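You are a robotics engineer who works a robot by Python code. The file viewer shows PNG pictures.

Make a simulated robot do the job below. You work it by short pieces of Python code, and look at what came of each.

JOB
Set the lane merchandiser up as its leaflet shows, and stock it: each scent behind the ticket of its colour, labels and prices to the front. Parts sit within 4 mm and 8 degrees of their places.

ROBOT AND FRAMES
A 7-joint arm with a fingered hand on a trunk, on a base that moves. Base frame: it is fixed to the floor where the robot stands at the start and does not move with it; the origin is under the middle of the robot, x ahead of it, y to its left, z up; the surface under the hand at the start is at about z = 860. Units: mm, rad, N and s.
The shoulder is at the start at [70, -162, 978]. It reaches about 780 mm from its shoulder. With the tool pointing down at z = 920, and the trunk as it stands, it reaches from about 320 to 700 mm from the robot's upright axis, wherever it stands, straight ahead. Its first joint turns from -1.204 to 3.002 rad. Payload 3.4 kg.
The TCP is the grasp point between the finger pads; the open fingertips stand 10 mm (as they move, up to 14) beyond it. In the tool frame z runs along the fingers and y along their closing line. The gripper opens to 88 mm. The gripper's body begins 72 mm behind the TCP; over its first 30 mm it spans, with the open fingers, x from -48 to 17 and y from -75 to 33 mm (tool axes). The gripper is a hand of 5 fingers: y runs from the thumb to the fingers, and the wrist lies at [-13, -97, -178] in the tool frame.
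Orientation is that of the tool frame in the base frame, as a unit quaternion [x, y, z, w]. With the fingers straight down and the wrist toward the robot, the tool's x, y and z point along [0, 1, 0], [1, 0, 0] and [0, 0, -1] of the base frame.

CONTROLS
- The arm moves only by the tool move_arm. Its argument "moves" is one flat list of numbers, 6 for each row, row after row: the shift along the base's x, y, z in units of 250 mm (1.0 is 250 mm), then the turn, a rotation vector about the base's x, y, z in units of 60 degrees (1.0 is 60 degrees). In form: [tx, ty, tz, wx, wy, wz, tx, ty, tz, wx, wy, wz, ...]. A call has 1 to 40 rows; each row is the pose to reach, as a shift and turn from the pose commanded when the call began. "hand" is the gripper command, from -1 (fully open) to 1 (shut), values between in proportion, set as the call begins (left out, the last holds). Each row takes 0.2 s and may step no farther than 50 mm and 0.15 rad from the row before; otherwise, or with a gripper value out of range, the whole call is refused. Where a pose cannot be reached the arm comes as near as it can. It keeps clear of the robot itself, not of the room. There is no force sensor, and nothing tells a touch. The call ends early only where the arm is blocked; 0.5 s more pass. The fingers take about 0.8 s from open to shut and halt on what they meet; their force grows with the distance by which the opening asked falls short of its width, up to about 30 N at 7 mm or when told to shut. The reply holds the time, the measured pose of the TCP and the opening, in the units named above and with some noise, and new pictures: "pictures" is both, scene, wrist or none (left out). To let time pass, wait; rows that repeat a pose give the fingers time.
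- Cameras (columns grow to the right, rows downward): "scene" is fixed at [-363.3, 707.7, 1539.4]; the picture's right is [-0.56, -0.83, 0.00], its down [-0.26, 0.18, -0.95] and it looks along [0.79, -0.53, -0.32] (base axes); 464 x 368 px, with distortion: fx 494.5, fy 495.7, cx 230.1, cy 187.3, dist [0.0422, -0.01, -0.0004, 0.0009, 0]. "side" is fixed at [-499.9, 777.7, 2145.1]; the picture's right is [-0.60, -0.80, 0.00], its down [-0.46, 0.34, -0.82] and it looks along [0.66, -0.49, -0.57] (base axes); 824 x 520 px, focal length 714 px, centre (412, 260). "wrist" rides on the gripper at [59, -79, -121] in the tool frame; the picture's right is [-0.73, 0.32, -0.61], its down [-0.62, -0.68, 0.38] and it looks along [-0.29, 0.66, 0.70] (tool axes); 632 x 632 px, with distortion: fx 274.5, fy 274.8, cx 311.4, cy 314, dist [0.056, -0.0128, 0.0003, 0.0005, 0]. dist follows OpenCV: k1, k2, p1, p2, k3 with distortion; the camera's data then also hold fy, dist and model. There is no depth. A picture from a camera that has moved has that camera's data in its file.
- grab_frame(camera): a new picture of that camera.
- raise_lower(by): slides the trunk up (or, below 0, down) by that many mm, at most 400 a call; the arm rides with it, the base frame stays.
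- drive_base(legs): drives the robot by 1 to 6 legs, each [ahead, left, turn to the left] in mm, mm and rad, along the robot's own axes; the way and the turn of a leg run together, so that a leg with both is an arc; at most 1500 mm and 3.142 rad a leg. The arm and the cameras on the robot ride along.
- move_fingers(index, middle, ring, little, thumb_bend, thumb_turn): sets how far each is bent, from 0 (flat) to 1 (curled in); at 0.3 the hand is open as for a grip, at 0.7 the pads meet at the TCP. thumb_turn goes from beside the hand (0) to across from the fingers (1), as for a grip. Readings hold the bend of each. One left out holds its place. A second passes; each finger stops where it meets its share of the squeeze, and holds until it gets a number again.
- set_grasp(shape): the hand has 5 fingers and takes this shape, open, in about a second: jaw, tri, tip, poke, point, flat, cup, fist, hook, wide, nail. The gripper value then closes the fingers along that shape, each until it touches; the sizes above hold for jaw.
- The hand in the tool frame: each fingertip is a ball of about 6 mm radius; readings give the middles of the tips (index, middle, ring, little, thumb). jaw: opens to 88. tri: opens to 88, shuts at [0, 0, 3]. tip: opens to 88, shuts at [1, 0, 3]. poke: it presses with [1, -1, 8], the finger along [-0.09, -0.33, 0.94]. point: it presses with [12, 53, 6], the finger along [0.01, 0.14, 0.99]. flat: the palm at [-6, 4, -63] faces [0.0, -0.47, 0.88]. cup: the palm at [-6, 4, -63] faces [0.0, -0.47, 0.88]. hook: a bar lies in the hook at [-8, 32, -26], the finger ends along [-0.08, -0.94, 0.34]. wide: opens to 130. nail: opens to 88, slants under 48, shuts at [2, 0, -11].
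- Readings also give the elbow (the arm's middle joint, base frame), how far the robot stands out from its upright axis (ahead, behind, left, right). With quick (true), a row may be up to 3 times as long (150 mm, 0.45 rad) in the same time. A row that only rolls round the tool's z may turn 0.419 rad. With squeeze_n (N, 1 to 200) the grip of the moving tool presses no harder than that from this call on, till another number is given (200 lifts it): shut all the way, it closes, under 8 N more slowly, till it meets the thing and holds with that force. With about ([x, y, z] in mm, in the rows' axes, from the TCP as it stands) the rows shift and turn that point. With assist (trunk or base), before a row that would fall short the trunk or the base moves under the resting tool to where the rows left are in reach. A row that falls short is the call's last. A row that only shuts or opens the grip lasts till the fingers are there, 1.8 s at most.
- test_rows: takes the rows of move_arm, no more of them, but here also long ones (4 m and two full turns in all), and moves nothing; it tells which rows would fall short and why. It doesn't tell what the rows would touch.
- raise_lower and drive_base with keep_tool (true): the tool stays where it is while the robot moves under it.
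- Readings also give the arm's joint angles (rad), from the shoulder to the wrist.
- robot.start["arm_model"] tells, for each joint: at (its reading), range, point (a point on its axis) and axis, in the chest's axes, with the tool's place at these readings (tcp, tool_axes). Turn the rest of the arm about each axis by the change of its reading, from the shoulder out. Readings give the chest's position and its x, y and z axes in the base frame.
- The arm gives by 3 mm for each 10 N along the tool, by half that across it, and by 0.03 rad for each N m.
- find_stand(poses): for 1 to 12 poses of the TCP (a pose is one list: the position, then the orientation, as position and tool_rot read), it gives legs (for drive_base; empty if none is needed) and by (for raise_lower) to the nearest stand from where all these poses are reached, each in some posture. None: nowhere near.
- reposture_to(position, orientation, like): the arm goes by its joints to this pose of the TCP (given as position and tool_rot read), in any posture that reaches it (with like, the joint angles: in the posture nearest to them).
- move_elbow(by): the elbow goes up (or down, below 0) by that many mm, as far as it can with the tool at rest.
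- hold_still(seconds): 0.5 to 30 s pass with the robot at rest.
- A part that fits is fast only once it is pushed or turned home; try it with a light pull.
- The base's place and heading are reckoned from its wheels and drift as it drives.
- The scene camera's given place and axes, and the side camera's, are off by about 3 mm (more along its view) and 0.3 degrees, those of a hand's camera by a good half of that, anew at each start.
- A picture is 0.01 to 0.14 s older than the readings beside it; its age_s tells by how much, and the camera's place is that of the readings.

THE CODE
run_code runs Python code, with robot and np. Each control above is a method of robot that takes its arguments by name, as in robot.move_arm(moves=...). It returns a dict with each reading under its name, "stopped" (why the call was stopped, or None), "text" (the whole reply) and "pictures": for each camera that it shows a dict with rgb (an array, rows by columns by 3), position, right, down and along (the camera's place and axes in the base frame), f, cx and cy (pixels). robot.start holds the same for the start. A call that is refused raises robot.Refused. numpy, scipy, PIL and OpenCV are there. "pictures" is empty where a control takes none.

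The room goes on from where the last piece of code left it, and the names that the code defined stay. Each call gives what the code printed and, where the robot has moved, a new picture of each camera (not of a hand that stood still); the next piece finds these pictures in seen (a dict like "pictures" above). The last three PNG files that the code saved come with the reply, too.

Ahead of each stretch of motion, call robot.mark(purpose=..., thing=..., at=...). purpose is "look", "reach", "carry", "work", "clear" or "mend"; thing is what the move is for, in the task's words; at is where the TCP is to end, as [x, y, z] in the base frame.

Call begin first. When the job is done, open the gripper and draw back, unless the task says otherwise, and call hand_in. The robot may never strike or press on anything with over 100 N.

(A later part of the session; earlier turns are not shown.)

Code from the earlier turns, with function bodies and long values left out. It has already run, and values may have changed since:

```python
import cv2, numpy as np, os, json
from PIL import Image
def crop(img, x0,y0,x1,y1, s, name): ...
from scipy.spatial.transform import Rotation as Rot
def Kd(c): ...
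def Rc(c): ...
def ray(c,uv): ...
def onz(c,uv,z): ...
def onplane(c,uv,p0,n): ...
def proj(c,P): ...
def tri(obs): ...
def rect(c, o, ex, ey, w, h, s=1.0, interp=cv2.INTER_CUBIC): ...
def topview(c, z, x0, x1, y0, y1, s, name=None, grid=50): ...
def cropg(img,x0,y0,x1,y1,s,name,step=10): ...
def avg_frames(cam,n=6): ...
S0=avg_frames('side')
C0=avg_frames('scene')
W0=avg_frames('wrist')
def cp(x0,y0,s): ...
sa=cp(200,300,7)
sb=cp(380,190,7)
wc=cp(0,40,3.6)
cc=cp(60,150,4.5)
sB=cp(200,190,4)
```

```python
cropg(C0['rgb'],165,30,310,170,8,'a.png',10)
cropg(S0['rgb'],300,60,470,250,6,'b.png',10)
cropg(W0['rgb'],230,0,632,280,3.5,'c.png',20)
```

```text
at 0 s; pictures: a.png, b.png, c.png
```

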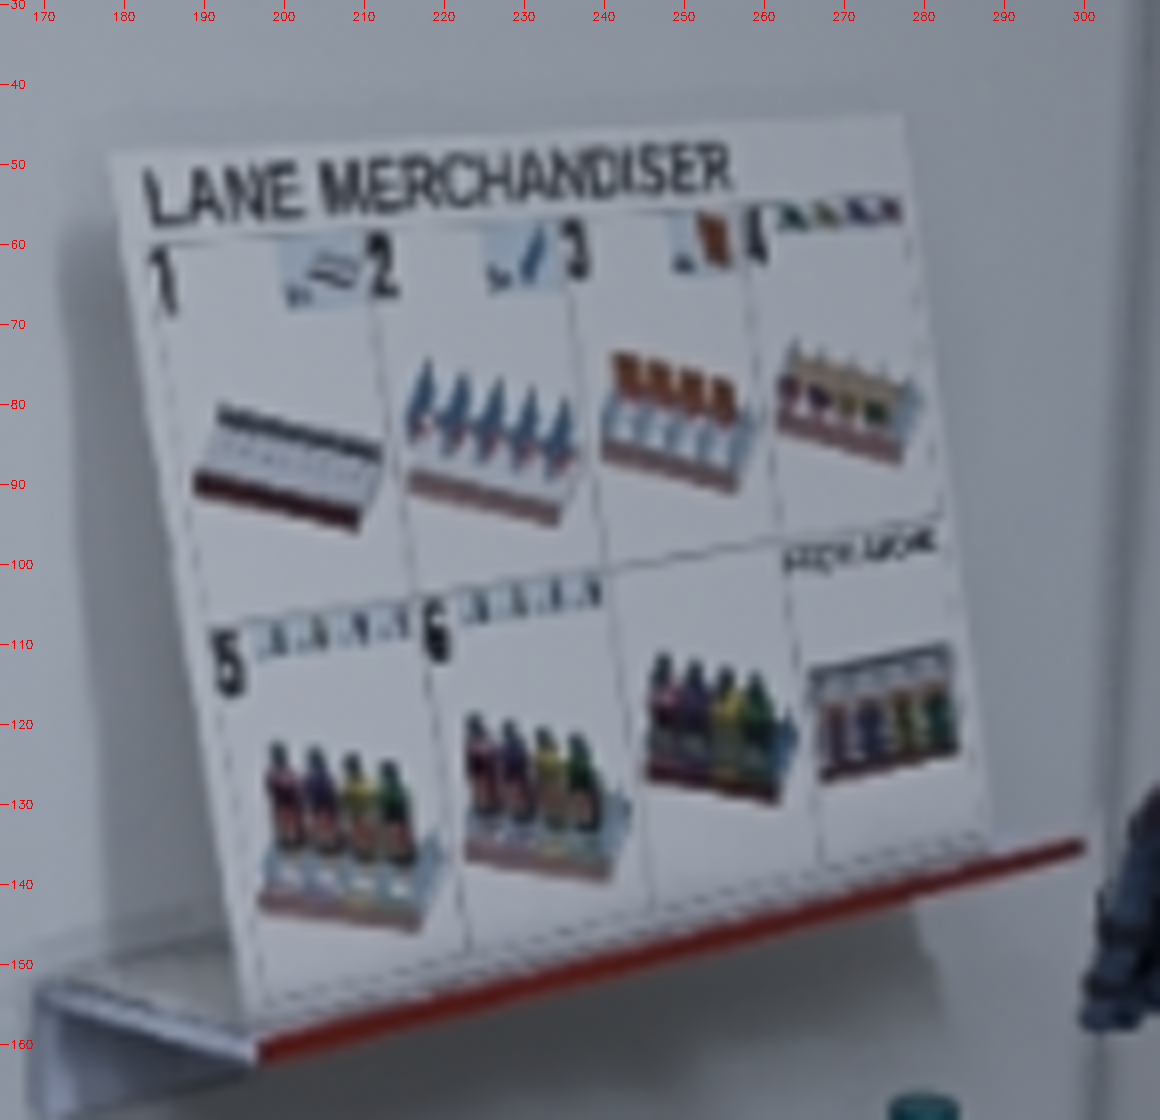

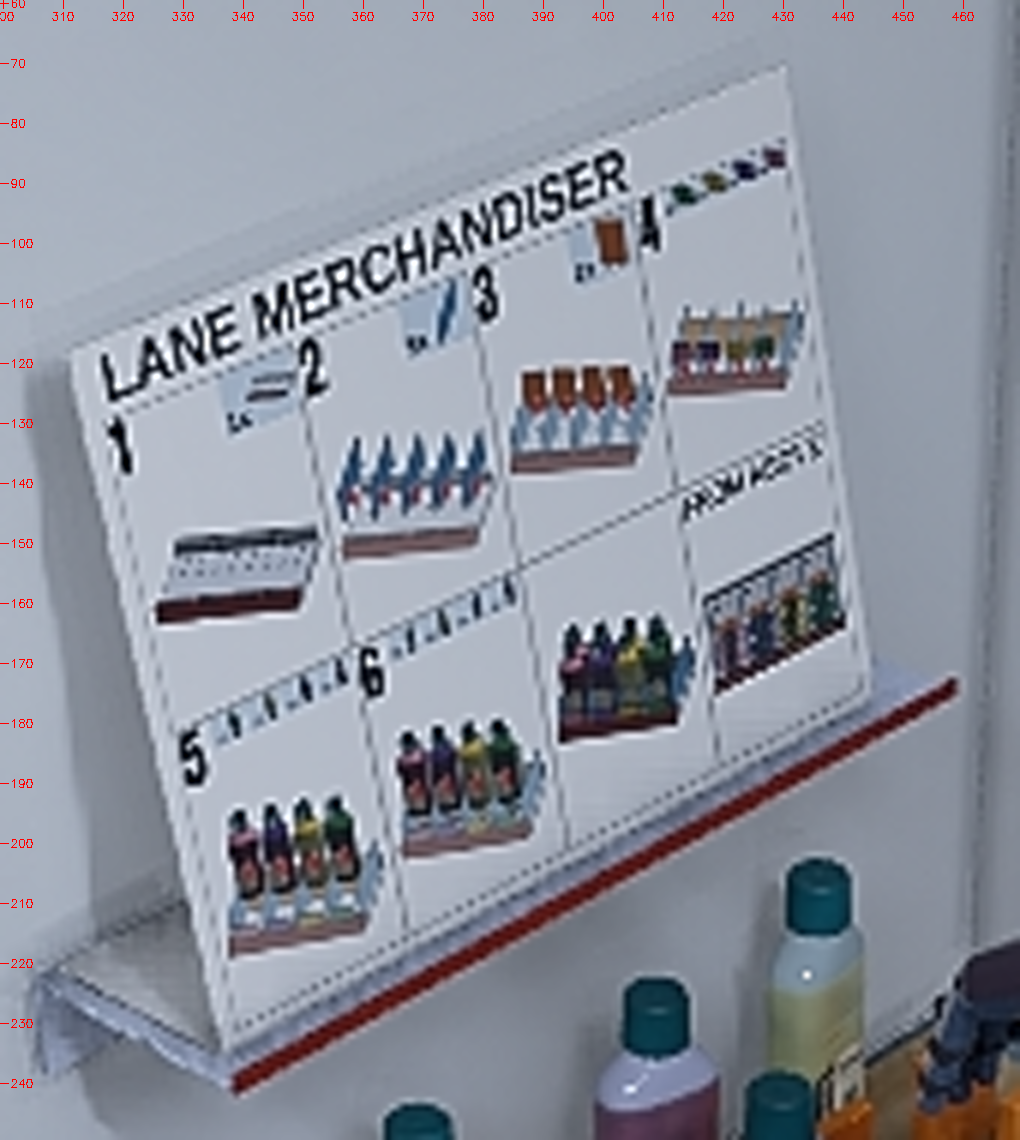

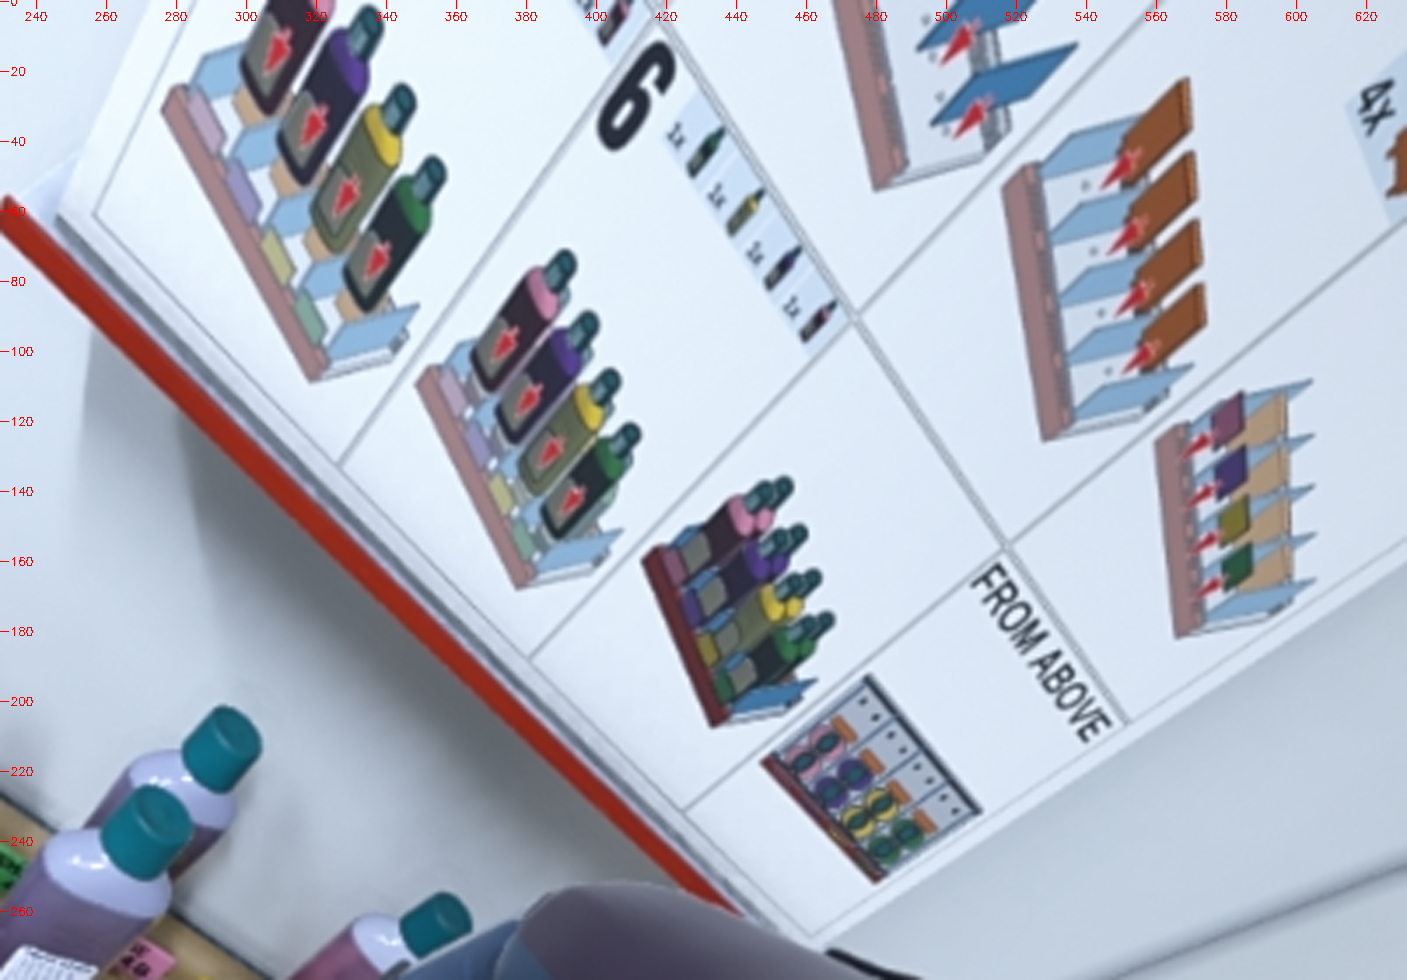

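```python
ca=cp(165,30,8); sl=cp(300,60,6); wl=cp(230,0,3.5)
A=tri([(S0,sl(233,1032)),(C0,ca(263,1006)),(W0,wl(93,214))]); print(A)
B=tri([(S0,sl(866,690)),(C0,ca(980,833)),(W0,wl(812,935))]); print(B)
Cc=tri([(S0,sl(519,568)),(C0,ca(608,568)),(W0,wl(853,317))]); print(Cc)
print(tri([(S0,sl(70,350)),(C0,ca(108,152))]),tri([(S0,sl(785,67)),(C0,ca(904,114))]))
print('ledge R', tri([(S0,sl(957,680)),(C0,ca(1084,842))]), 'ledge back', tri([(S0,sl(40,970)),(C0,ca(40,985))]), 'brk', tri([(S0,sl(45,1075)),(C0,ca(50,1118))]))
ex=(B[0]-A[0]); print(np.linalg.norm(ex)); ex/=np.linalg.norm(ex)
up=Cc[0]-A[0]; up-=ex*np.dot(up,ex); print(np.linalg.norm(up)); up/=np.linalg.norm(up); print(ex,up)
LO=A[0]-ex*15+up*300
im=rect(W0,LO,ex,-up,440,320,3.5); Image.fromarray(im).save('a.png')
LF=(LO,ex,up)
```

```text
(array([ 818.1,   25.3, 1180. ]), [[0.8, 0.4], [-0.7, -0.3], [0.4, 0.2]])
(array([ 898.7, -375.4, 1179.3]), [[0.1, 0.1], [-0.3, -0.5], [-0.5, 0.9]])
(array([ 883.1, -168.6, 1309.9]), [[0.7, 0.5], [-0.8, -0.4], [0.6, 0.6]])
(array([ 882. ,   40.6, 1467.2]), [[0.5, -0.0], [-0.4, -0.0]]) (array([ 960.4, -371.3, 1467. ]), [[0.7, 0.1], [-0.6, -0.0]])
ledge R (array([ 897.9, -433.3, 1166.8]), [[0.5, 0.1], [-0.4, -0.0]]) ledge back (array([ 930.3,   55.3, 1167. ]), [[0.5, -0.0], [-0.4, 0.0]]) brk (array([ 924.6,   58.5, 1117.1]), [[1.3, -0.1], [-1.1, 0.0]])
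408.7264855621666
132.7175470684267
[ 0.19719789 -0.98036221 -0.00171264] [0.18859924 0.03622193 0.98138591]
at 0 s; pictures: a.png
```

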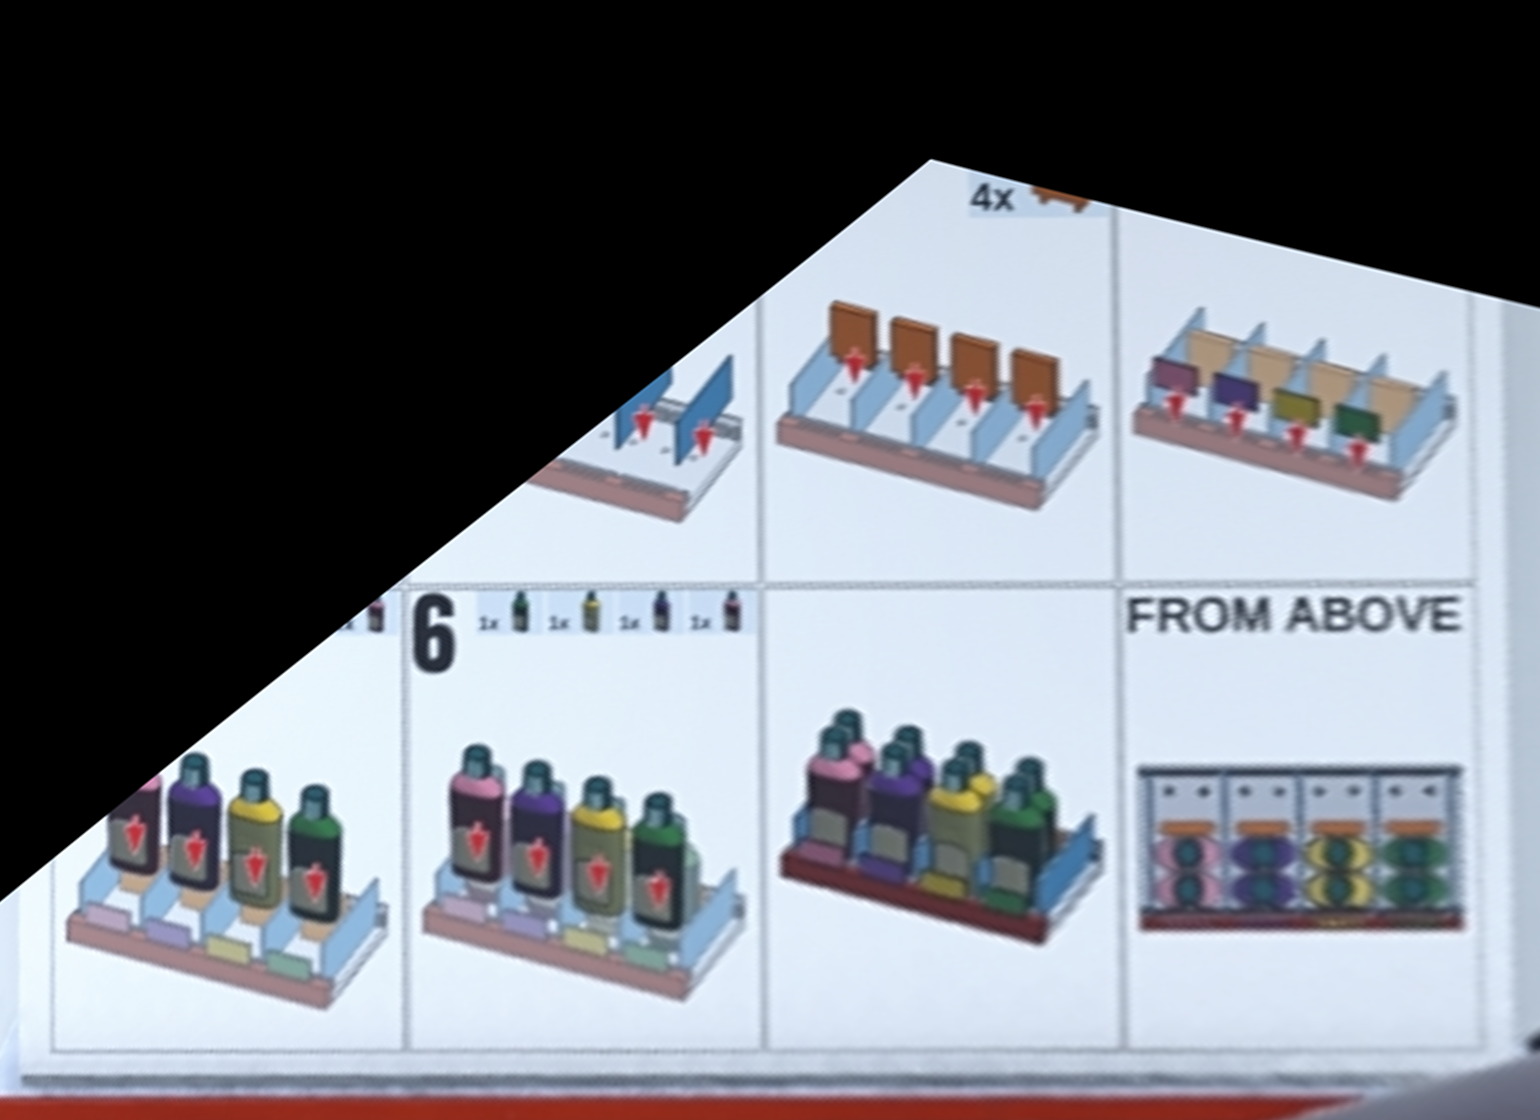

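```python
im=S0['rgb'].copy(); s=3
x0,y0=400,150
c=cv2.resize(im[y0:520,x0:824],None,fx=s,fy=s,interpolation=cv2.INTER_CUBIC)
am=robot.start['arm_model']; ch=np.array(robot.start['chest position'])
pts=[ch]+[ch+np.array(p) for p in am['point']]+[np.array(robot.start['position']),W0['position']]
for i,p in enumerate(pts):
    u=proj(S0,p); X=(int((u[0]-x0+.5)*s),int((u[1]-y0+.5)*s)); cv2.circle(c,X,3,(255,255,0),-1); cv2.putText(c,str(i),X,0,0.5,(255,255,0),1)
for z in [0,300]:
  for a in np.linspace(0,2*np.pi,60):
    u=proj(S0,[261*np.cos(a),261*np.sin(a),z]); cv2.circle(c,(int((u[0]-x0+.5)*s),int((u[1]-y0+.5)*s)),1,(0,255,0),-1)
Image.fromarray(c).save('a.png')
crop(C0['rgb'],280,60,464,368,4,'b.png')
print(tri([(S0,sb(578,200)),(C0,cc(1088,150))]))
print(tri([(S0,sb(1270,597)),(C0,cc(1492,355))]), tri([(S0,sa(808,1195)),(C0,cc(459,938))]), tri([(S0,sa(65,588)),(C0,cc(43,637))]))
import inspect
print([m for m in dir(robot) if not m.startswith('_')])
```

```text
(array([ 943.1, -492.3,  969.2]), [[0.3, 0.0], [-0.3, -0.0]])
(array([ 645.4, -644.6,  856.1]), [[0.7, 0.2], [-0.6, -0.2]]) (array([452.7, 334.8, 861.7]), [[0.7, -0.1], [-0.7, 0.1]]) (array([857.8, 409.2, 850.1]), [[0.8, -0.3], [-0.8, 0.2]])
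['Refused', 'start']
at 0 s; pictures: a.png, b.png
```

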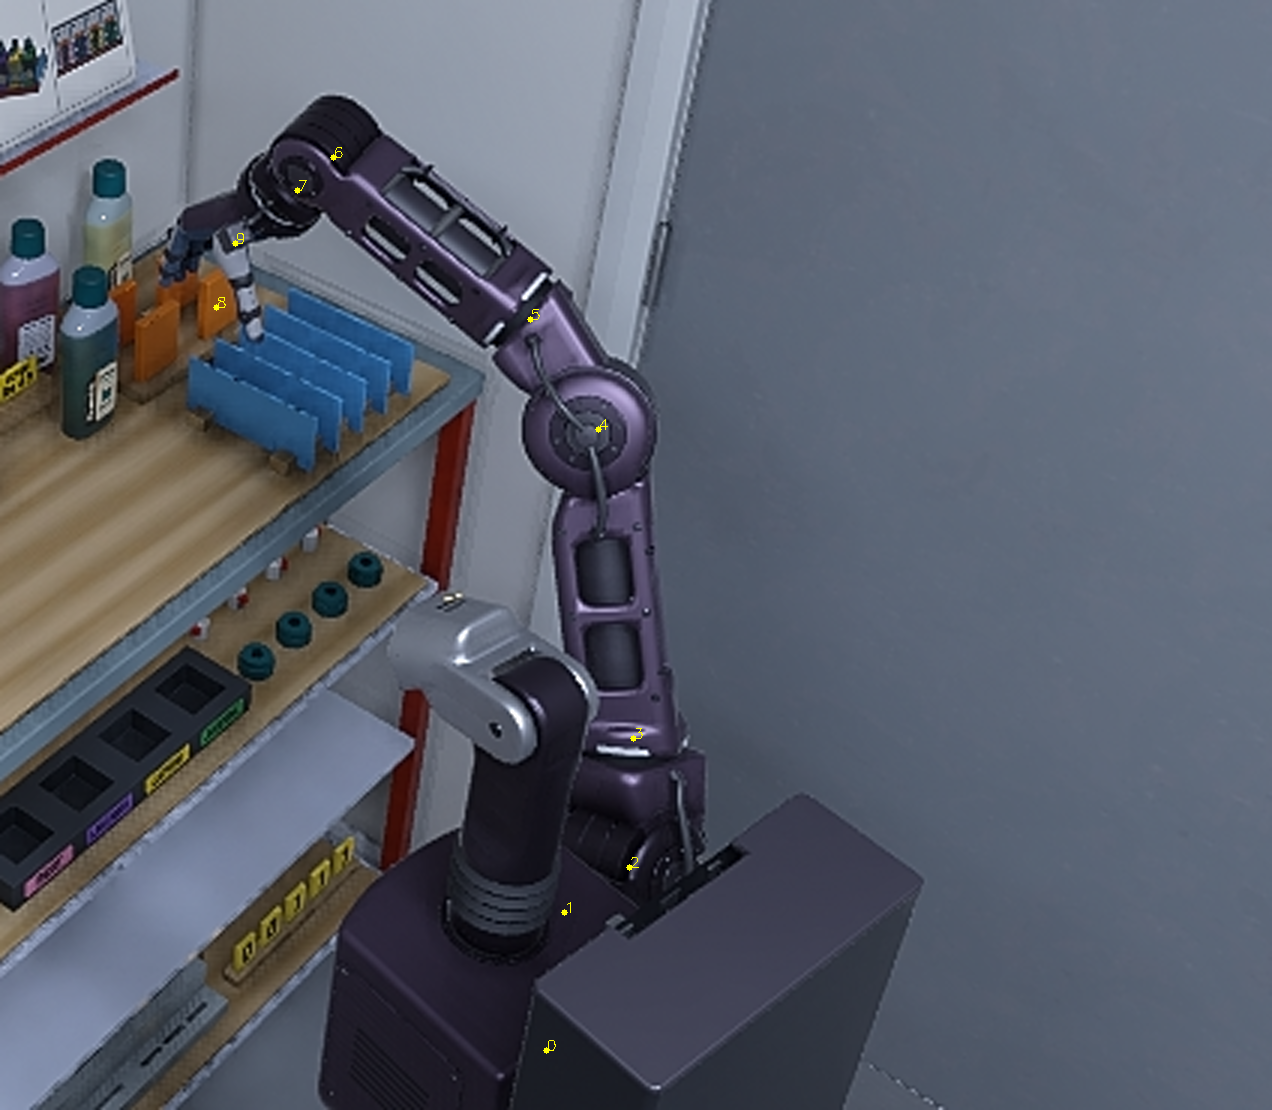

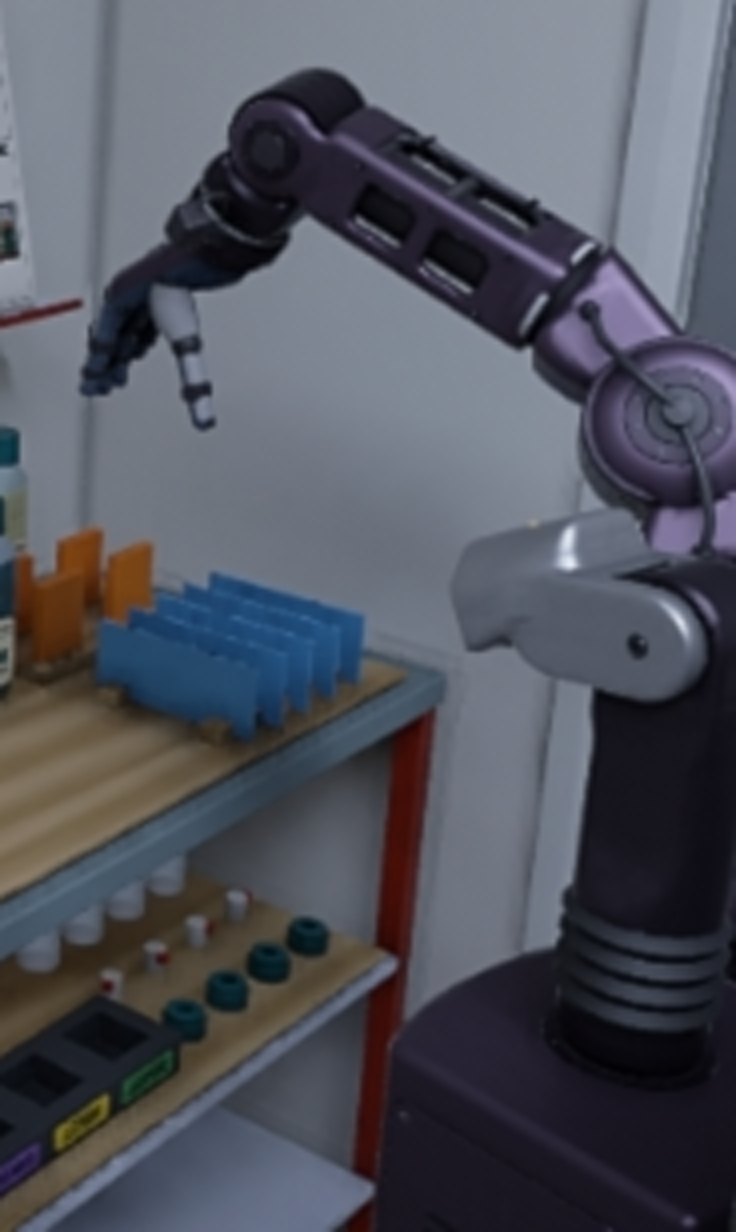

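```python
from scipy.optimize import least_squares
am=robot.start['arm_model']
Q0=np.array(am['at']); QR=np.array(am['range']); AP=np.array(am['point']); AX=np.array(am['axis']); AX/=np.linalg.norm(AX,axis=1)[:,None]
T0p=np.array(am['tcp']); T0R=np.array(am['tool_axes']).T
u,_,vt=np.linalg.svd(T0R); T0R=u@vt
def rodr(a,t):
    K=np.array([[0,-a[2],a[1]],[a[2],0,-a[0]],[-a[1],a[0],0]]); return np.eye(3)+np.sin(t)*K+(1-np.cos(t))*K@K
def fk(q,full=False):
    R=np.eye(3); t=np.zeros(3); ps=[]; axs=[]
    for i in range(7):
        ps.append(R@AP[i]+t); axs.append(R@AX[i])
        Ri=rodr(AX[i],q[i]-Q0[i]); ti=AP[i]-Ri@AP[i]
        t=R@ti+t; R=R@Ri
    p=R@T0p+t; Rt=R@T0R
    return (p,Rt,np.array(ps),np.array(axs)) if full else (p,Rt)
def Rz(d): return Rot.from_euler('z',d,degrees=True).as_matrix()
def Ry(d): return Rot.from_euler('y',d,degrees=True).as_matrix()
def Rx(d): return Rot.from_euler('x',d,degrees=True).as_matrix()
RD=np.array([[0,1,0],[1,0,0],[0,0,-1.]]).T
TH=11.1
def b2w(p): return Rz(TH)@np.array(p,float)
def w2b(p): return Rz(-TH)@np.array(p,float)
def toolR(yaw,ty=0,tx=0):
    # yaw of closing line in base frame; ty turn about the tool's y, tx about tool's x
    return Rz(yaw)@RD@Ry(ty)@Rx(tx)
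def ik(p,R,q0,margin=0.05,iters=60):
    q=np.clip(np.array(q0,float),QR[:,0]+margin,QR[:,1]-margin); mid=QR.mean(1); half=(QR[:,1]-QR[:,0])/2
    for it in range(iters):
        pp,RR,ps,axs=fk(q,True)
        e=np.r_[(p-pp)/300,Rot.from_matrix(R@RR.T).as_rotvec()]
        J=np.vstack([np.cross(axs,pp-ps).T/300,axs.T])
        free=np.ones(7)
        for k in range(2):
            Jf=J*free; Ji=Jf.T@np.linalg.inv(Jf@Jf.T+1e-4*np.eye(6)+0.02*(e@e)*np.eye(6))
            g=-0.15*((q-mid)/half)**5*free
            dq=Ji@e+(np.eye(7)-Ji@Jf)@g*(it<iters-10)
            hit=((q+dq<QR[:,0]+margin)|(q+dq>QR[:,1]-margin))&(free>0)
            if not hit.any(): break
            free[hit]=0
        m=np.abs(dq).max()
        if m>0.3: dq*=0.3/m
        q=np.clip(q+dq,QR[:,0]+margin,QR[:,1]-margin)
    pp,RR=fk(q)
    return q,np.linalg.norm(p-pp),np.linalg.norm(Rot.from_matrix(R@RR.T).as_rotvec())
def ik_stand(pb,Rb,stand,q0=None,**k):
    # stand=(x',y',heading' deg,chest z) in bench frame; pose in bench frame
    Rs=Rz(stand[2]); p=Rs.T@(np.array(pb,float)-[stand[0],stand[1],stand[3]]); R=Rs.T@Rb
    return ik(p,R,Q0 if q0 is None else q0,**k)
print(np.linalg.norm(AP[3]-AP[1]),np.linalg.norm(AP[5]-AP[3]))
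o,v=ray(S0,sb(578,200)); ob,vb=w2b(o),w2b(v); print('corner',ob+vb*(923-ob[0])/vb[0])
o,v=ray(C0,cc(1088,150)); ob,vb=w2b(o),w2b(v); print('corner',ob+vb*(923-ob[0])/vb[0])
print(w2b([645.4,-644.6,856]),w2b([452.7,334.8,861]),w2b([857.8,409.2,850]))
poses={'div1':([616,-500,918],toolR(-90)),'div5':([617,-665,918],toolR(-90)),'slot5':([868,85,930],toolR(-3.6)),'slot1':([560,100,930],toolR(-3.6)),
'push_far':([810,-600,935],toolR(0)),'push4':([835,108,940],toolR(86.4)),'push1':([605,122,940],toolR(86.4)),
'tick':([818,-350,908],toolR(0)),'tickp':([830,10,905],toolR(86.4)),'cap4':([835,80,1050],toolR(-3.6)),'cap4up':([835,80,1130],toolR(-3.6)),'yel2':([868,-582,1028],toolR(-90,60))}
print(toolR(-90,60).round(2))
import time
for stand in [(215,-200,0,1100),(215,-250,30,1100),(215,-250,50,1100),(215,-300,60,1100),(215,-250,50,1200),(215,-250,50,1000)]:
    t=time.time(); out=[]
    for k,(p,R) in poses.items():
        q,e,er=ik_stand(p,R,stand); out.append(f"{k}:{e:.0f}/{er:.2f}")
    print(stand,' '.join(out),round(time.time()-t,1))
```

```text
310.2437912352155 262.57682685263757
corner [ 923.         -782.97165901  877.58990676]
corner [ 923.         -792.07252672  918.59115681]
[ 509.22662572 -756.79492841  856.        ] [508.68754338 241.38208966 861.        ] [920.53283587 236.39961522 850.        ]
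[[ 0.5   0.    0.87]
 [ 0.   -1.    0.  ]
 [ 0.87  0.   -0.5 ]]
(215, -200, 0, 1100) div1:59/0.18 div5:60/0.11 slot5:181/0.26 slot1:100/0.27 push_far:0/0.00 push4:140/0.30 push1:0/0.00 tick:0/0.00 tickp:39/0.10 cap4:172/0.19 cap4up:207/0.36 yel2:112/0.16 0.6
(215, -250, 30, 1100) div1:189/0.24 div5:0/0.00 slot5:22/0.04 slot1:0/0.00 push_far:0/0.00 push4:36/0.08 push1:0/0.00 tick:122/0.27 tickp:0/0.00 cap4:16/0.03 cap4up:31/0.16 yel2:0/0.00 0.6
(215, -250, 50, 1100) div1:180/0.27 div5:203/0.27 slot5:0/0.00 slot1:0/0.00 push_far:91/0.16 push4:0/0.00 push1:0/0.00 tick:0/0.00 tickp:0/0.00 cap4:0/0.00 cap4up:0/0.00 yel2:149/0.27 0.6
(215, -300, 60, 1100) div1:187/0.22 div5:0/0.00 slot5:0/0.00 slot1:0/0.00 push_far:104/0.17 push4:0/0.00 push1:0/0.00 tick:0/0.00 tickp:0/0.00 cap4:0/0.00 cap4up:6/0.05 yel2:165/0.30 0.6
(215, -250, 50, 1200) div1:115/0.25 div5:0/0.00 slot5:0/0.00 slot1:0/0.00 push_far:80/0.20 push4:0/0.00 push1:0/0.00 tick:0/0.00 tickp:0/0.00 cap4:0/0.00 cap4up:0/0.00 yel2:235/0.40 0.5
(215, -250, 50, 1000) div1:258/0.28 div5:0/0.00 slot5:0/0.00 slot1:0/0.00 push_far:0/0.00 push4:0/0.00 push1:0/0.00 tick:0/0.00 tickp:0/0.00 cap4:4/0.03 cap4up:17/0.15 yel2:135/0.35 0.6
at 0 s; pictures: none, as the robot has not moved
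```

```python
p,R,ps,axs=fk(np.zeros(7),True)
print(p.round(1)); print(R.round(3)); print(ps.round(1)); print(axs.round(3))
print(robot.test_rows(moves=[0,0,-0.2,0,0,0])['text'])
```

```text
[  40.2 -148.9 -770. ]
[[ 0.     0.799 -0.601]
 [ 1.    -0.001 -0.001]
 [-0.001 -0.601 -0.799]]
[[ 6.940e+01 -9.380e+01  2.000e-01]
 [ 6.940e+01 -1.604e+02  3.000e-01]
 [ 6.940e+01 -1.605e+02 -9.240e+01]
 [ 9.810e+01 -1.608e+02 -3.086e+02]
 [ 6.970e+01 -1.610e+02 -3.921e+02]
 [ 6.970e+01 -1.612e+02 -5.697e+02]
 [ 6.980e+01 -1.613e+02 -6.247e+02]]
[[ 0.    -1.     0.001]
 [-1.     0.    -0.   ]
 [ 0.001 -0.001 -1.   ]
 [-0.    -1.     0.001]
 [ 0.001 -0.001 -1.   ]
 [ 0.    -1.     0.001]
 [ 0.001 -0.001 -1.   ]]
every row is in reach
fingertips at the last pose, as now bent (base frame): [[573.0, -153.0, 1153.0], [574.0, -167.0, 1152.0], [574.0, -181.0, 1155.0], [572.0, -194.0, 1171.0], [474.0, -158.0, 1154.0]]
at 0 s; pictures: scene, wrist, side
```

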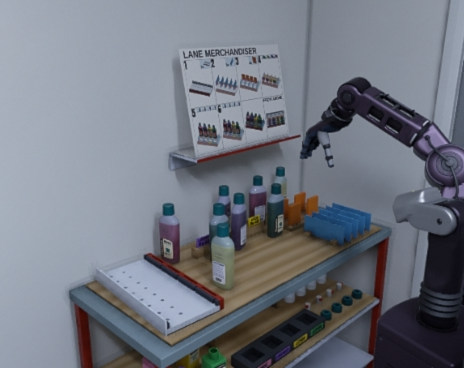

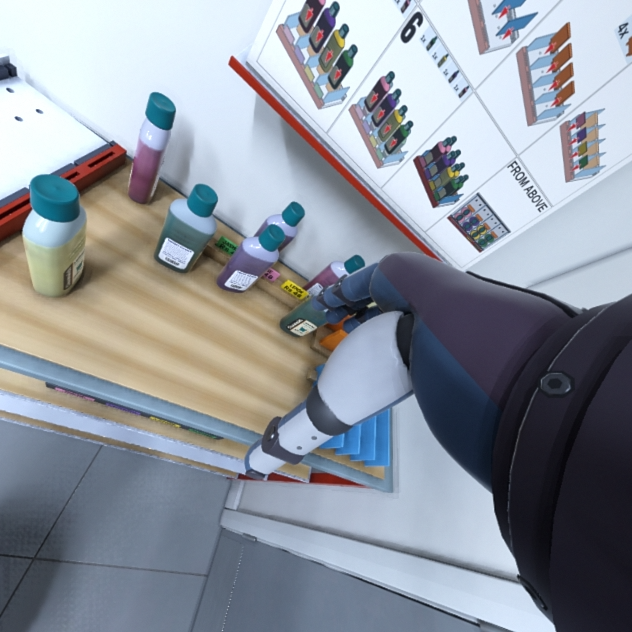

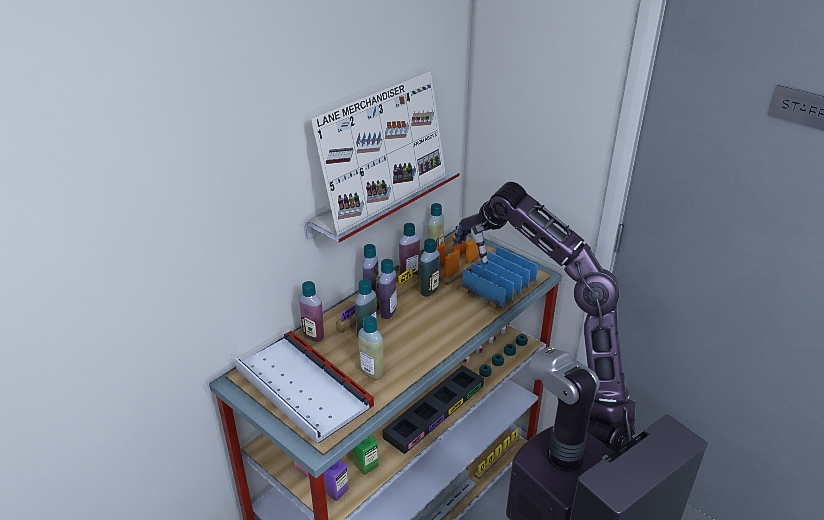

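```python
import warnings; warnings.filterwarnings('ignore')
pz,RZ0,psz,_=fk(np.zeros(7),True)
SH=np.array([69.4,-160.4,0.3]); WT=RZ0.T@(psz[5]-pz); print(WT)
EU=np.array([28.7,0,-308.9]); EF=np.array([-28.4,0,-261.1])
q4s=np.linspace(0.21,2.513,600); 
def wvec(q4): return EU+Rot.from_euler('y',-q4).apply(EF)
d4=np.array([np.linalg.norm(wvec(a)) for a in q4s]); print(d4[0],d4.max(),d4[-1])
SW=np.radians(np.arange(0,360,5.))
def aik(p,R):
    w=p+R@WT-SH; d=np.linalg.norm(w)
    if d>d4[0] or d<d4[-1]: return np.zeros((0,7)),np.zeros(0),np.zeros((0,3))
    q4=np.interp(d,d4[::-1],q4s[::-1]); w0=wvec(q4)
    a=w0/np.linalg.norm(w0); b=w/d; ax=np.cross(a,b); R0=Rot.from_rotvec(ax/np.linalg.norm(ax)*np.arccos(a@b))
    Rs=Rot.from_rotvec(SW[:,None]*b)*R0
    e=-Rs.as_euler('YXZ'); e2=np.c_[e[:,0]+np.pi,np.pi-e[:,1],e[:,2]+np.pi]
    Rw=(Rs*Rot.from_euler('y',-q4)).inv()*Rot.from_matrix(R@RZ0.T)
    f=-Rw.as_euler('ZYZ'); f2=np.c_[f[:,0]+np.pi,-f[:,1],f[:,2]+np.pi]
    el=Rs.apply(EU)+SH
    Qs=np.vstack([np.c_[E,np.full(len(SW),q4),F] for E in (e,e2) for F in (f,f2)]); el=np.vstack([el]*4)
    mid=QR.mean(1); Qs=(Qs-mid+np.pi)%(2*np.pi)-np.pi+mid
    m=np.minimum(Qs-QR[:,0],QR[:,1]-Qs).min(1)
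    ok=m>0
    return Qs[ok],m[ok],el[ok]
def aik_stand(pb,Rb,stand):
    Rs=Rz(stand[2]); o=np.array([stand[0],stand[1],stand[3]])
    Q,m,el=aik(Rs.T@(np.array(pb,float)-o),Rs.T@Rb)
    return Q,m,el@Rs.T+o
Q,m,el=aik(T0p,T0R); print(Q[np.argsort(np.abs(Q-Q0).sum(1))[:2]].round(2))
res=[]
for hd in [0,15,30,45,60,75]:
  for y in [-400,-350,-300,-250,-200,-150,-100]:
    for z in [1000,1100,1200,1300,1400]:
        st=(215,y,hd,z); ms=[]
        for k,(p,R) in poses.items():
            Q,m,el=aik_stand(p,R,st)
            ms.append(m.max() if len(m) else -1)
        res.append((min(ms),sum(np.array(ms)>0),st,np.round(ms,2)))
res.sort(key=lambda r:(-r[1],-r[0]))
print(list(poses))
for r in res[:25]: print(r[2],r[3])
```

```text
[ -12.55860772  -96.89507965 -177.7951381 ]
572.8646246616379 572.8646246616379 234.93847781456182
[[ 2.75  0.27 -2.51  0.89  2.47 -1.39  0.28]
 [ 2.75  0.27 -2.51  0.89 -0.67  1.39 -2.86]]
['div1', 'div5', 'slot5', 'slot1', 'push_far', 'push4', 'push1', 'tick', 'tickp', 'cap4', 'cap4up', 'yel2']
(215, -150, 30, 1200) [0.29 0.66 0.37 0.19 0.75 0.56 0.65 0.7  0.67 0.28 0.24 0.67]
(215, -100, 30, 1200) [0.41 0.65 0.37 0.18 0.74 0.62 0.49 0.78 0.66 0.29 0.23 0.67]
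(215, -100, 30, 1100) [0.34 0.86 0.3  0.26 0.66 0.51 0.45 0.7  0.53 0.23 0.17 0.76]
(215, -100, 45, 1000) [0.44 0.55 0.18 0.17 0.23 0.36 0.36 0.5  0.48 0.16 0.2  0.66]
(215, -200, 45, 1200) [0.2  0.68 0.36 0.16 0.59 0.62 0.62 0.59 0.73 0.22 0.18 0.62]
(215, -150, 45, 1000) [0.3  0.63 0.17 0.19 0.39 0.37 0.5  0.52 0.37 0.14 0.15 0.7 ]
(215, -150, 30, 1100) [0.22 0.71 0.3  0.26 0.67 0.46 0.61 0.62 0.55 0.21 0.14 0.75]
(215, -100, 45, 1100) [0.38 0.76 0.22 0.15 0.53 0.51 0.27 0.6  0.5  0.13 0.15 0.72]
(215, -150, 45, 1100) [0.24 0.77 0.24 0.2  0.51 0.53 0.41 0.59 0.55 0.15 0.12 0.72]
(215, -150, 45, 1200) [0.31 0.83 0.34 0.12 0.71 0.65 0.45 0.64 0.7  0.21 0.15 0.65]
(215, -200, 45, 1100) [0.12 0.61 0.26 0.19 0.4  0.51 0.58 0.51 0.58 0.15 0.12 0.7 ]
(215, -250, 45, 1200) [0.12 0.5  0.37 0.16 0.58 0.25 0.66 0.55 0.69 0.22 0.16 0.62]
(215, -250, 60, 1300) [0.37 0.61 0.46 0.1  0.57 0.54 0.76 0.62 0.84 0.24 0.22 0.62]
(215, -200, 45, 1300) [0.41 0.52 0.49 0.1  0.87 0.39 0.75 0.79 0.81 0.28 0.24 0.67]
(215, -250, 60, 1200) [0.15 0.63 0.34 0.1  0.52 0.65 0.61 0.52 0.74 0.22 0.25 0.61]
(215, -300, 75, 1300) [0.36 0.54 0.62 0.09 0.4  0.48 0.79 0.37 0.9  0.45 0.43 0.57]
(215, -200, 60, 1100) [0.19 0.64 0.31 0.09 0.36 0.52 0.39 0.53 0.54 0.24 0.27 0.65]
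(215, -100, 45, 1200) [0.45 0.83 0.33 0.08 0.46 0.67 0.31 0.59 0.71 0.19 0.14 0.71]
(215, -200, 60, 1000) [0.25 0.48 0.3  0.08 0.31 0.34 0.42 0.5  0.54 0.29 0.17 0.61]
(215, -150, 45, 1300) [0.5  0.66 0.44 0.08 0.5  0.74 0.62 0.87 0.81 0.27 0.22 0.66]
(215, -200, 60, 1200) [0.27 0.82 0.33 0.07 0.32 0.67 0.44 0.59 0.76 0.24 0.24 0.63]
(215, -100, 30, 1000) [0.4  0.71 0.24 0.29 0.46 0.33 0.53 0.58 0.4  0.13 0.07 0.77]
(215, -300, 60, 1200) [0.07 0.45 0.39 0.12 0.56 0.46 0.67 0.5  0.74 0.26 0.28 0.57]
(215, -250, 60, 1100) [0.07 0.56 0.31 0.1  0.43 0.52 0.57 0.46 0.58 0.26 0.3  0.64]
(215, -150, 60, 1000) [0.39 0.35 0.34 0.07 0.33 0.44 0.34 0.43 0.53 0.27 0.27 0.58]
at 0 s; pictures: none, as the robot has not moved
```

```python
np.set_printoptions(linewidth=200,suppress=True,precision=2)
for st in [(170,-130,30,1200),(150,-130,45,1200),(200,-130,30,1200),(170,-100,30,1100)]:
    print(st)
    for k,(p,R) in poses.items():
        Q,m,el=aik_stand(p,R,st)
        if not len(m): print('  ',k,'none'); continue
        sel=Q[:,5]<0
        for nm,s_ in (('q6-',sel),('q6+',~sel)):
            if s_.any():
                i=np.argmax(np.where(s_,m,-1)); print('  ',k,nm,Q[i],round(m[i],2),el[i].round(),'elbow z range',el[s_][:,2].min().round(),el[s_][:,2].max().round())
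for uv in [(0,632),(100,632),(300,632),(0,500),(0,400)]:
    print(uv,onz(W0,uv,0).round(),onz(W0,uv,250).round())
```

```text
0.27 -2.23  1.01  1.5  -1.1   1.38] 0.32 [ 594. -140. 1282.] elbow z range 1218.0 1308.0
   cap4 q6+ [ 1.9   0.27 -2.23  1.01 -1.64  1.1  -1.76] 0.32 [ 594. -140. 1282.] elbow z range 1218.0 1308.0
   cap4up q6- [ 2.05  0.22 -2.29  0.91  1.7  -1.16  1.22] 0.26 [ 577. -133. 1323.] elbow z range 1279.0 1340.0
   cap4up q6+ [ 2.05  0.22 -2.29  0.91 -1.44  1.16 -1.92] 0.26 [ 577. -133. 1323.] elbow z range 1279.0 1340.0
   yel2 q6- [ 1.4   0.45  1.78  1.36 -0.36 -0.63 -0.02] 0.78 [ 616. -243. 1151.] elbow z range 995.0 1301.0
   yel2 q6+ [-0.27  1.85 -0.56  1.36 -2.76  0.71  0.28] 0.1 [ 497. -474. 1263.] elbow z range 1010.0 1300.0
(150, -130, 45, 1200)
   div1 q6- [ 1.36  0.52  1.89  1.93 -1.2  -0.8  -0.2 ] 0.58 [ 612. -144. 1138.] elbow z range 992.0 1345.0
   div1 q6+ [ 2.39  0.86  1.99  1.93 -2.15  0.19  0.13] 0.58 [ 584. -277. 1325.] elbow z range 992.0 1345.0
   div5 q6- [ 2.12  1.2   1.79  1.32 -2.02 -0.29  0.01] 0.78 [ 578. -350. 1240.] elbow z range 1010.0 1290.0
   div5 q6+ [-0.47  1.92 -1.59  1.32 -0.02  0.16 -2.24] 0.64 [ 550. -381. 1272.] elbow z range 1010.0 1290.0
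   slot5 q6- [ 1.58  0.61 -2.04  0.87  1.21 -0.98  1.37] 0.43 [ 612. -115. 1189.] elbow z range 1057.0 1225.0
   slot5 q6+ [ 1.58  0.61 -2.04  0.87 -1.93  0.98 -1.77] 0.43 [ 612. -115. 1189.] elbow z range 1057.0 1225.0
   slot1 q6- [ 2.    0.3  -2.48  2.09  1.18 -1.26  2.67] 0.08 [ 565.  -47. 1304.] elbow z range 1276.0 1317.0
   slot1 q6+ [ 2.    0.3  -2.48  2.09 -1.96  1.26 -0.47] 0.08 [ 565.  -47. 1304.] elbow z range 1276.0 1317.0
   push_far none
   push4 none
   push1 q6- [ 1.63  0.97 -1.95  1.9   1.28 -0.63  0.35] 0.61 [ 621. -224. 1202.] elbow z range 1015.0 1320.0
   push1 q6+ [ 1.83  0.9  -2.22  1.9  -1.85  0.48 -2.71] 0.29 [ 620. -210. 1236.] elbow z range 1094.0 1320.0
   tick q6- [ 0.95  1.79 -1.55  1.5   1.16 -0.48  0.91] 0.78 [ 509. -434. 1223.] elbow z range 987.0 1302.0
   tick q6+ [ 0.95  1.79 -1.55  1.5  -1.98  0.48 -2.23] 0.78 [ 509. -434. 1223.] elbow z range 1011.0 1302.0
   tickp q6- [ 1.39  0.93 -1.74  0.8   2.34 -0.91 -1.17] 0.5 [ 619. -215. 1158.] elbow z range 1069.0 1203.0
   tickp q6+ [ 1.49  0.91 -1.99  0.8  -0.6   0.87  1.9 ] 0.55 [ 621. -209. 1171.] elbow z range 1069.0 1203.0
   cap4 q6- [ 1.99  0.66 -2.3   1.2   1.39 -1.12  1.44] 0.26 [ 606. -146. 1288.] elbow z range 1125.0 1331.0
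   cap4 q6+ [ 1.99  0.66 -2.3   1.2  -1.75  1.12 -1.7 ] 0.26 [ 606. -146. 1288.] elbow z range 1232.0 1331.0
   cap4up q6- [ 2.12 -0.17  2.27  1.12 -2.49 -0.73  0.27] 0.23 [ 483.   21. 1344.] elbow z range 1195.0 1359.0
   cap4up q6+ [ 2.13  0.62 -2.31  1.12 -1.62  1.22 -1.85] 0.2 [ 593. -145. 1324.] elbow z range 1284.0 1365.0
   yel2 q6- [ 1.19  0.81  1.8   1.23 -0.38 -0.67  0.18] 0.74 [ 609. -242. 1122.] elbow z range 1011.0 1285.0
   yel2 q6+ [ 1.11  1.9  -1.77  1.23 -2.76  0.63  0.01] 0.1 [ 477. -456. 1228.] elbow z range 1050.0 1277.0
(200, -130, 30, 1200)
   div1 q6- [ 1.22  0.09  1.76  2.13 -1.09 -0.99 -0.17] 0.39 [ 615. -141. 1090.] elbow z range 1004.0 1352.0
   div1 q6+ [1.69 0.25 2.04 2.13 2.13 0.49 2.55] 0.39 [ 644. -176. 1222.] elbow z range 1090.0 1355.0
   div5 q6- [ 1.41  0.69  1.9   1.61 -1.22 -0.73 -0.35] 0.67 [ 637. -314. 1156.] elbow z range 995.0 1319.0
   div5 q6+ [ 2.36  0.96  1.99  1.61 -1.89  0.06 -0.39] 0.58 [ 577. -408. 1302.] elbow z range 1079.0 1319.0
   slot5 q6- [ 1.61  0.24 -2.14  0.89  1.27 -1.    1.48] 0.42 [ 631. -125. 1198.] elbow z range 1056.0 1227.0
   slot5 q6+ [ 1.61  0.24 -2.14  0.89 -1.87  1.   -1.67] 0.42 [ 631. -125. 1198.] elbow z range 1056.0 1227.0
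   slot1 q6- [ 2.   -0.11 -2.35  1.98  1.31 -1.21  2.69] 0.2 [ 559.  -44. 1310.] elbow z range 1284.0 1346.0
   slot1 q6+ [ 2.   -0.11 -2.35  1.98 -1.83  1.21 -0.45] 0.2 [ 559.  -44. 1310.] elbow z range 1284.0 1346.0
   push_far q6- [ 1.32  1.69 -1.81  0.9   2.26 -0.62 -0.55] 0.61 [ 487. -507. 1196.] elbow z range 1057.0 1249.0
   push_far q6+ [-0.15  1.76 -0.83  0.9  -0.07  0.51  2.19] 0.81 [ 515. -488. 1233.] elbow z range 1057.0 1249.0
   push4 q6- [ 1.5   0.31 -1.89  0.56  2.38 -0.92 -1.01] 0.48 [ 636. -144. 1171.] elbow z range 1105.0 1195.0
   push4 q6+ [ 1.53  0.3  -1.98  0.56 -0.66  0.9   2.11] 0.51 [ 635. -142. 1175.] elbow z range 1105.0 1196.0
   push1 q6- [ 1.6   0.57 -1.91  1.88  1.18 -0.67  0.53] 0.63 [ 650. -222. 1200.] elbow z range 1015.0 1317.0
   push1 q6+ [ 1.74  0.52 -2.09  1.88 -1.96  0.53 -2.51] 0.47 [ 648. -208. 1234.] elbow z range 1044.0 1317.0
   tick q6- [-0.32  1.63 -0.14  1.71  0.92 -0.67  1.1 ] 0.74 [ 522. -486. 1204.] elbow z range 995.0 1321.0
   tick q6+ [-0.32  1.63 -0.14  1.71 -2.23  0.67 -2.04] 0.64 [ 522. -486. 1204.] elbow z range 995.0 1321.0
   tickp q6- [ 1.45  0.67 -1.82  0.98  2.23 -0.8  -0.98] 0.61 [ 648. -252. 1162.] elbow z range 1049.0 1222.0
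   tickp q6+ [ 1.5   0.66 -1.92  0.98 -0.81  0.77  2.12] 0.64 [ 649. -249. 1171.] elbow z range 1049.0 1222.0
   cap4 q6- [ 1.95  0.31 -2.22  1.2   1.44 -1.14  1.53] 0.28 [ 625. -154. 1295.] elbow z range 1241.0 1328.0
   cap4 q6+ [ 1.95  0.31 -2.22  1.2  -1.71  1.14 -1.61] 0.28 [ 625. -154. 1295.] elbow z range 1241.0 1328.0
   cap4up q6- [ 2.11  0.26 -2.28  1.12  1.65 -1.18  1.37] 0.24 [ 604. -150. 1341.] elbow z range 1304.0 1362.0
   cap4up q6+ [ 2.11  0.26 -2.28  1.12 -1.5   1.18 -1.77] 0.24 [ 604. -150. 1341.] elbow z range 1304.0 1362.0
   yel2 q6- [ 1.47  0.44  1.83  1.51 -0.29 -0.72 -0.21] 0.7 [ 649. -237. 1167.] elbow z range 978.0 1316.0
   yel2 q6+ [ 0.36  1.81 -1.03  1.51 -2.83  0.81  0.15] 0.03 [ 490. -501. 1252.] elbow z range 1031.0 1298.0
(170, -100, 30, 1100)
   div1 q6- [ 1.63  0.23  1.62  2.02 -1.48 -0.85 -0.2 ] 0.5 [ 614. -141. 1116.] elbow z range 985.0 1321.0
   div1 q6+ [ 2.38  0.41  2.    2.02 -0.31  0.1  -1.76] 0.5 [ 554. -234. 1290.] elbow z range 1039.0 1321.0
   div5 q6- [ 2.06  0.79  1.71  1.44 -1.99 -0.51 -0.03] 0.86 [ 582. -324. 1189.] elbow z range 990.0 1262.0
   div5 q6+ [ 2.51  0.85  1.79  1.44  0.04  0.29 -2.38] 0.45 [ 533. -364. 1245.] elbow z range 1130.0 1262.0
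   slot5 q6- [ 1.82  0.31 -2.2   0.88  1.48 -1.04  1.27] 0.37 [ 603. -117. 1157.] elbow z range 1019.0 1181.0
   slot5 q6+ [ 1.82  0.31 -2.2   0.88 -1.66  1.04 -1.88] 0.37 [ 603. -117. 1157.] elbow z range 1019.0 1181.0
   slot1 q6- [ 2.3   0.08 -2.31  2.11  1.48 -1.17  2.46] 0.24 [ 523.  -84. 1291.] elbow z range 1250.0 1331.0
   slot1 q6+ [ 2.3   0.08 -2.31  2.11 -1.66  1.17 -0.68] 0.24 [ 523.  -84. 1291.] elbow z range 1250.0 1331.0
   push_far none
   push4 none
   push1 q6- [ 1.91  0.68 -1.96  1.91  1.61 -0.7   0.25] 0.61 [ 610. -232. 1175.] elbow z range 1012.0 1268.0
   push1 q6+ [ 1.83  0.7  -1.85  1.91 -1.58  0.77 -2.89] 0.11 [ 614. -235. 1157.] elbow z range 1012.0 1240.0
   tick q6- [-0.05  1.83 -0.31  1.59  1.39 -0.67  0.74] 0.74 [ 488. -449. 1169.] elbow z range 988.0 1274.0
   tick q6+ [-0.17  1.94 -0.33  1.59 -1.66  0.54 -2.37] 0.63 [ 494. -435. 1197.] elbow z range 988.0 1274.0
   tickp q6- [ 1.68  0.69 -1.92  0.89  2.36 -1.01 -1.02] 0.41 [ 619. -230. 1118.] elbow z range 1038.0 1173.0
   tickp q6+ [ 1.76  0.66 -2.13  0.89 -0.58  0.96  2.04] 0.43 [ 618. -224. 1134.] elbow z range 1038.0 1173.0
   cap4 q6- [ 2.11  0.32 -2.27  1.03  1.66 -1.18  1.22] 0.23 [ 579. -136. 1239.] elbow z range 1196.0 1259.0
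   cap4 q6+ [ 2.11  0.32 -2.27  1.03 -1.48  1.18 -1.92] 0.23 [ 579. -136. 1239.] elbow z range 1196.0 1259.0
   cap4up q6- [ 2.22  0.19 -2.41  0.77  1.95 -1.25  0.98] 0.15 [ 553. -109. 1268.] elbow z range 1197.0 1272.0
   cap4up q6+ [ 2.22  0.19 -2.41  0.77 -1.19  1.25 -2.16] 0.15 [ 553. -109. 1268.] elbow z range 1197.0 1272.0
   yel2 q6- [ 1.84  0.56  1.75  1.32 -0.69 -0.57 -0.15] 0.81 [ 611. -247. 1162.] elbow z range 953.0 1254.0
   yel2 q6+ [ 0.09  1.97 -0.74  1.32 -2.45  0.61 -0.13] 0.41 [ 467. -451. 1204.] elbow z range 971.0 1254.0
(0, 632) [ 124. -245.    0.] [ 185. -218.  250.]
(100, 632) [ 174. -477.    0.] [ 225. -406.  250.]
(300, 632) [  326. -1199.     0.] [ 348. -992.  250.]
(0, 500) [342. -24.   0.] [362. -39. 250.]
(0, 400) [542. 180.   0.] [524. 127. 250.]
at 0 s; pictures: none, as the robot has not moved
```

```python
def branch(Q,el): return (Q[:,2]<0.3)&(Q[:,5]<0)&(el[:,2]>1130)
def bestm(p,R,st):
    Q,m,el=aik_stand(p,R,st)
    if not len(m): return -1,None,None
    s_=branch(Q,el)
    if not s_.any(): return -1,None,None
    i=np.argmax(np.where(s_,m,-1)); return m[i],Q[i],el[i]
for tilt in [0,20,35]:
    ps_={'div1':([616,-500,918],toolR(-90,tilt)),'div1up':([616,-500,1000],toolR(-90,tilt)),'div5':([617,-665,918],toolR(-90,tilt)),'slot5':([868,85,930],toolR(-3.6,tilt)),'slot5up':([868,85,1000],toolR(-3.6,tilt)),'slot1':([560,100,930],toolR(-3.6,tilt)),'slot1up':([560,100,1000],toolR(-3.6,tilt))}
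    res=[]
    for x in [140,180,220]:
      for hd in [0,15,30,45]:
        for y in [-250,-200,-150,-100,-50,0]:
          for z in [1100,1200,1300,1400]:
            st=(x,y,hd,z); ms=[bestm(p,R,st)[0] for k,(p,R) in ps_.items()]
            res.append((min(ms),st,np.round(ms,2)))
    res.sort(key=lambda r:-r[0])
    print(tilt)
    for r in res[:6]: print('  ',r[1],r[2])
```

```text
0
   (140, 0, 15, 1100) [0.4  0.28 0.34 0.4  0.34 0.28 0.31]
   (180, -50, 15, 1100) [0.33 0.23 0.52 0.4  0.34 0.3  0.36]
   (220, 0, 0, 1100) [0.33 0.23 0.47 0.33 0.29 0.23 0.31]
   (180, -50, 15, 1200) [0.46 0.36 0.62 0.45 0.41 0.22 0.28]
   (180, 0, 15, 1100) [0.38 0.27 0.59 0.4  0.35 0.22 0.26]
   (140, -100, 30, 1100) [0.33 0.2  0.49 0.28 0.29 0.22 0.23]
20
   (140, -50, 15, 1100) [0.41 0.34 0.65 0.38 0.54 0.28 0.31]
   (180, -100, 15, 1100) [0.24 0.26 0.53 0.53 0.52 0.24 0.37]
   (220, -50, 0, 1100) [0.32 0.28 0.61 0.38 0.39 0.21 0.28]
   (140, -100, 30, 1100) [0.31 0.21 0.41 0.53 0.53 0.25 0.28]
   (180, 0, 0, 1100) [0.42 0.35 0.6  0.4  0.42 0.2  0.23]
   (140, -50, 15, 1200) [0.32 0.37 0.8  0.43 0.58 0.19 0.26]
35
   (180, -50, 30, 1400) [0.49 0.45 0.4  0.36 0.93 0.39 0.23]
   (180, -50, 0, 1100) [0.19 0.28 0.7  0.32 0.4  0.21 0.23]
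   (140, -50, 15, 1100) [0.27 0.35 0.67 0.39 0.72 0.17 0.17]
   (180, -100, 15, 1100) [0.16 0.16 0.52 0.47 0.69 0.15 0.16]
   (140, -50, 15, 1200) [0.41 0.25 0.53 0.63 0.73 0.15 0.18]
   (180, -50, 0, 1200) [0.25 0.19 0.66 0.31 0.39 0.15 0.19]
at 0 s; pictures: none, as the robot has not moved
```

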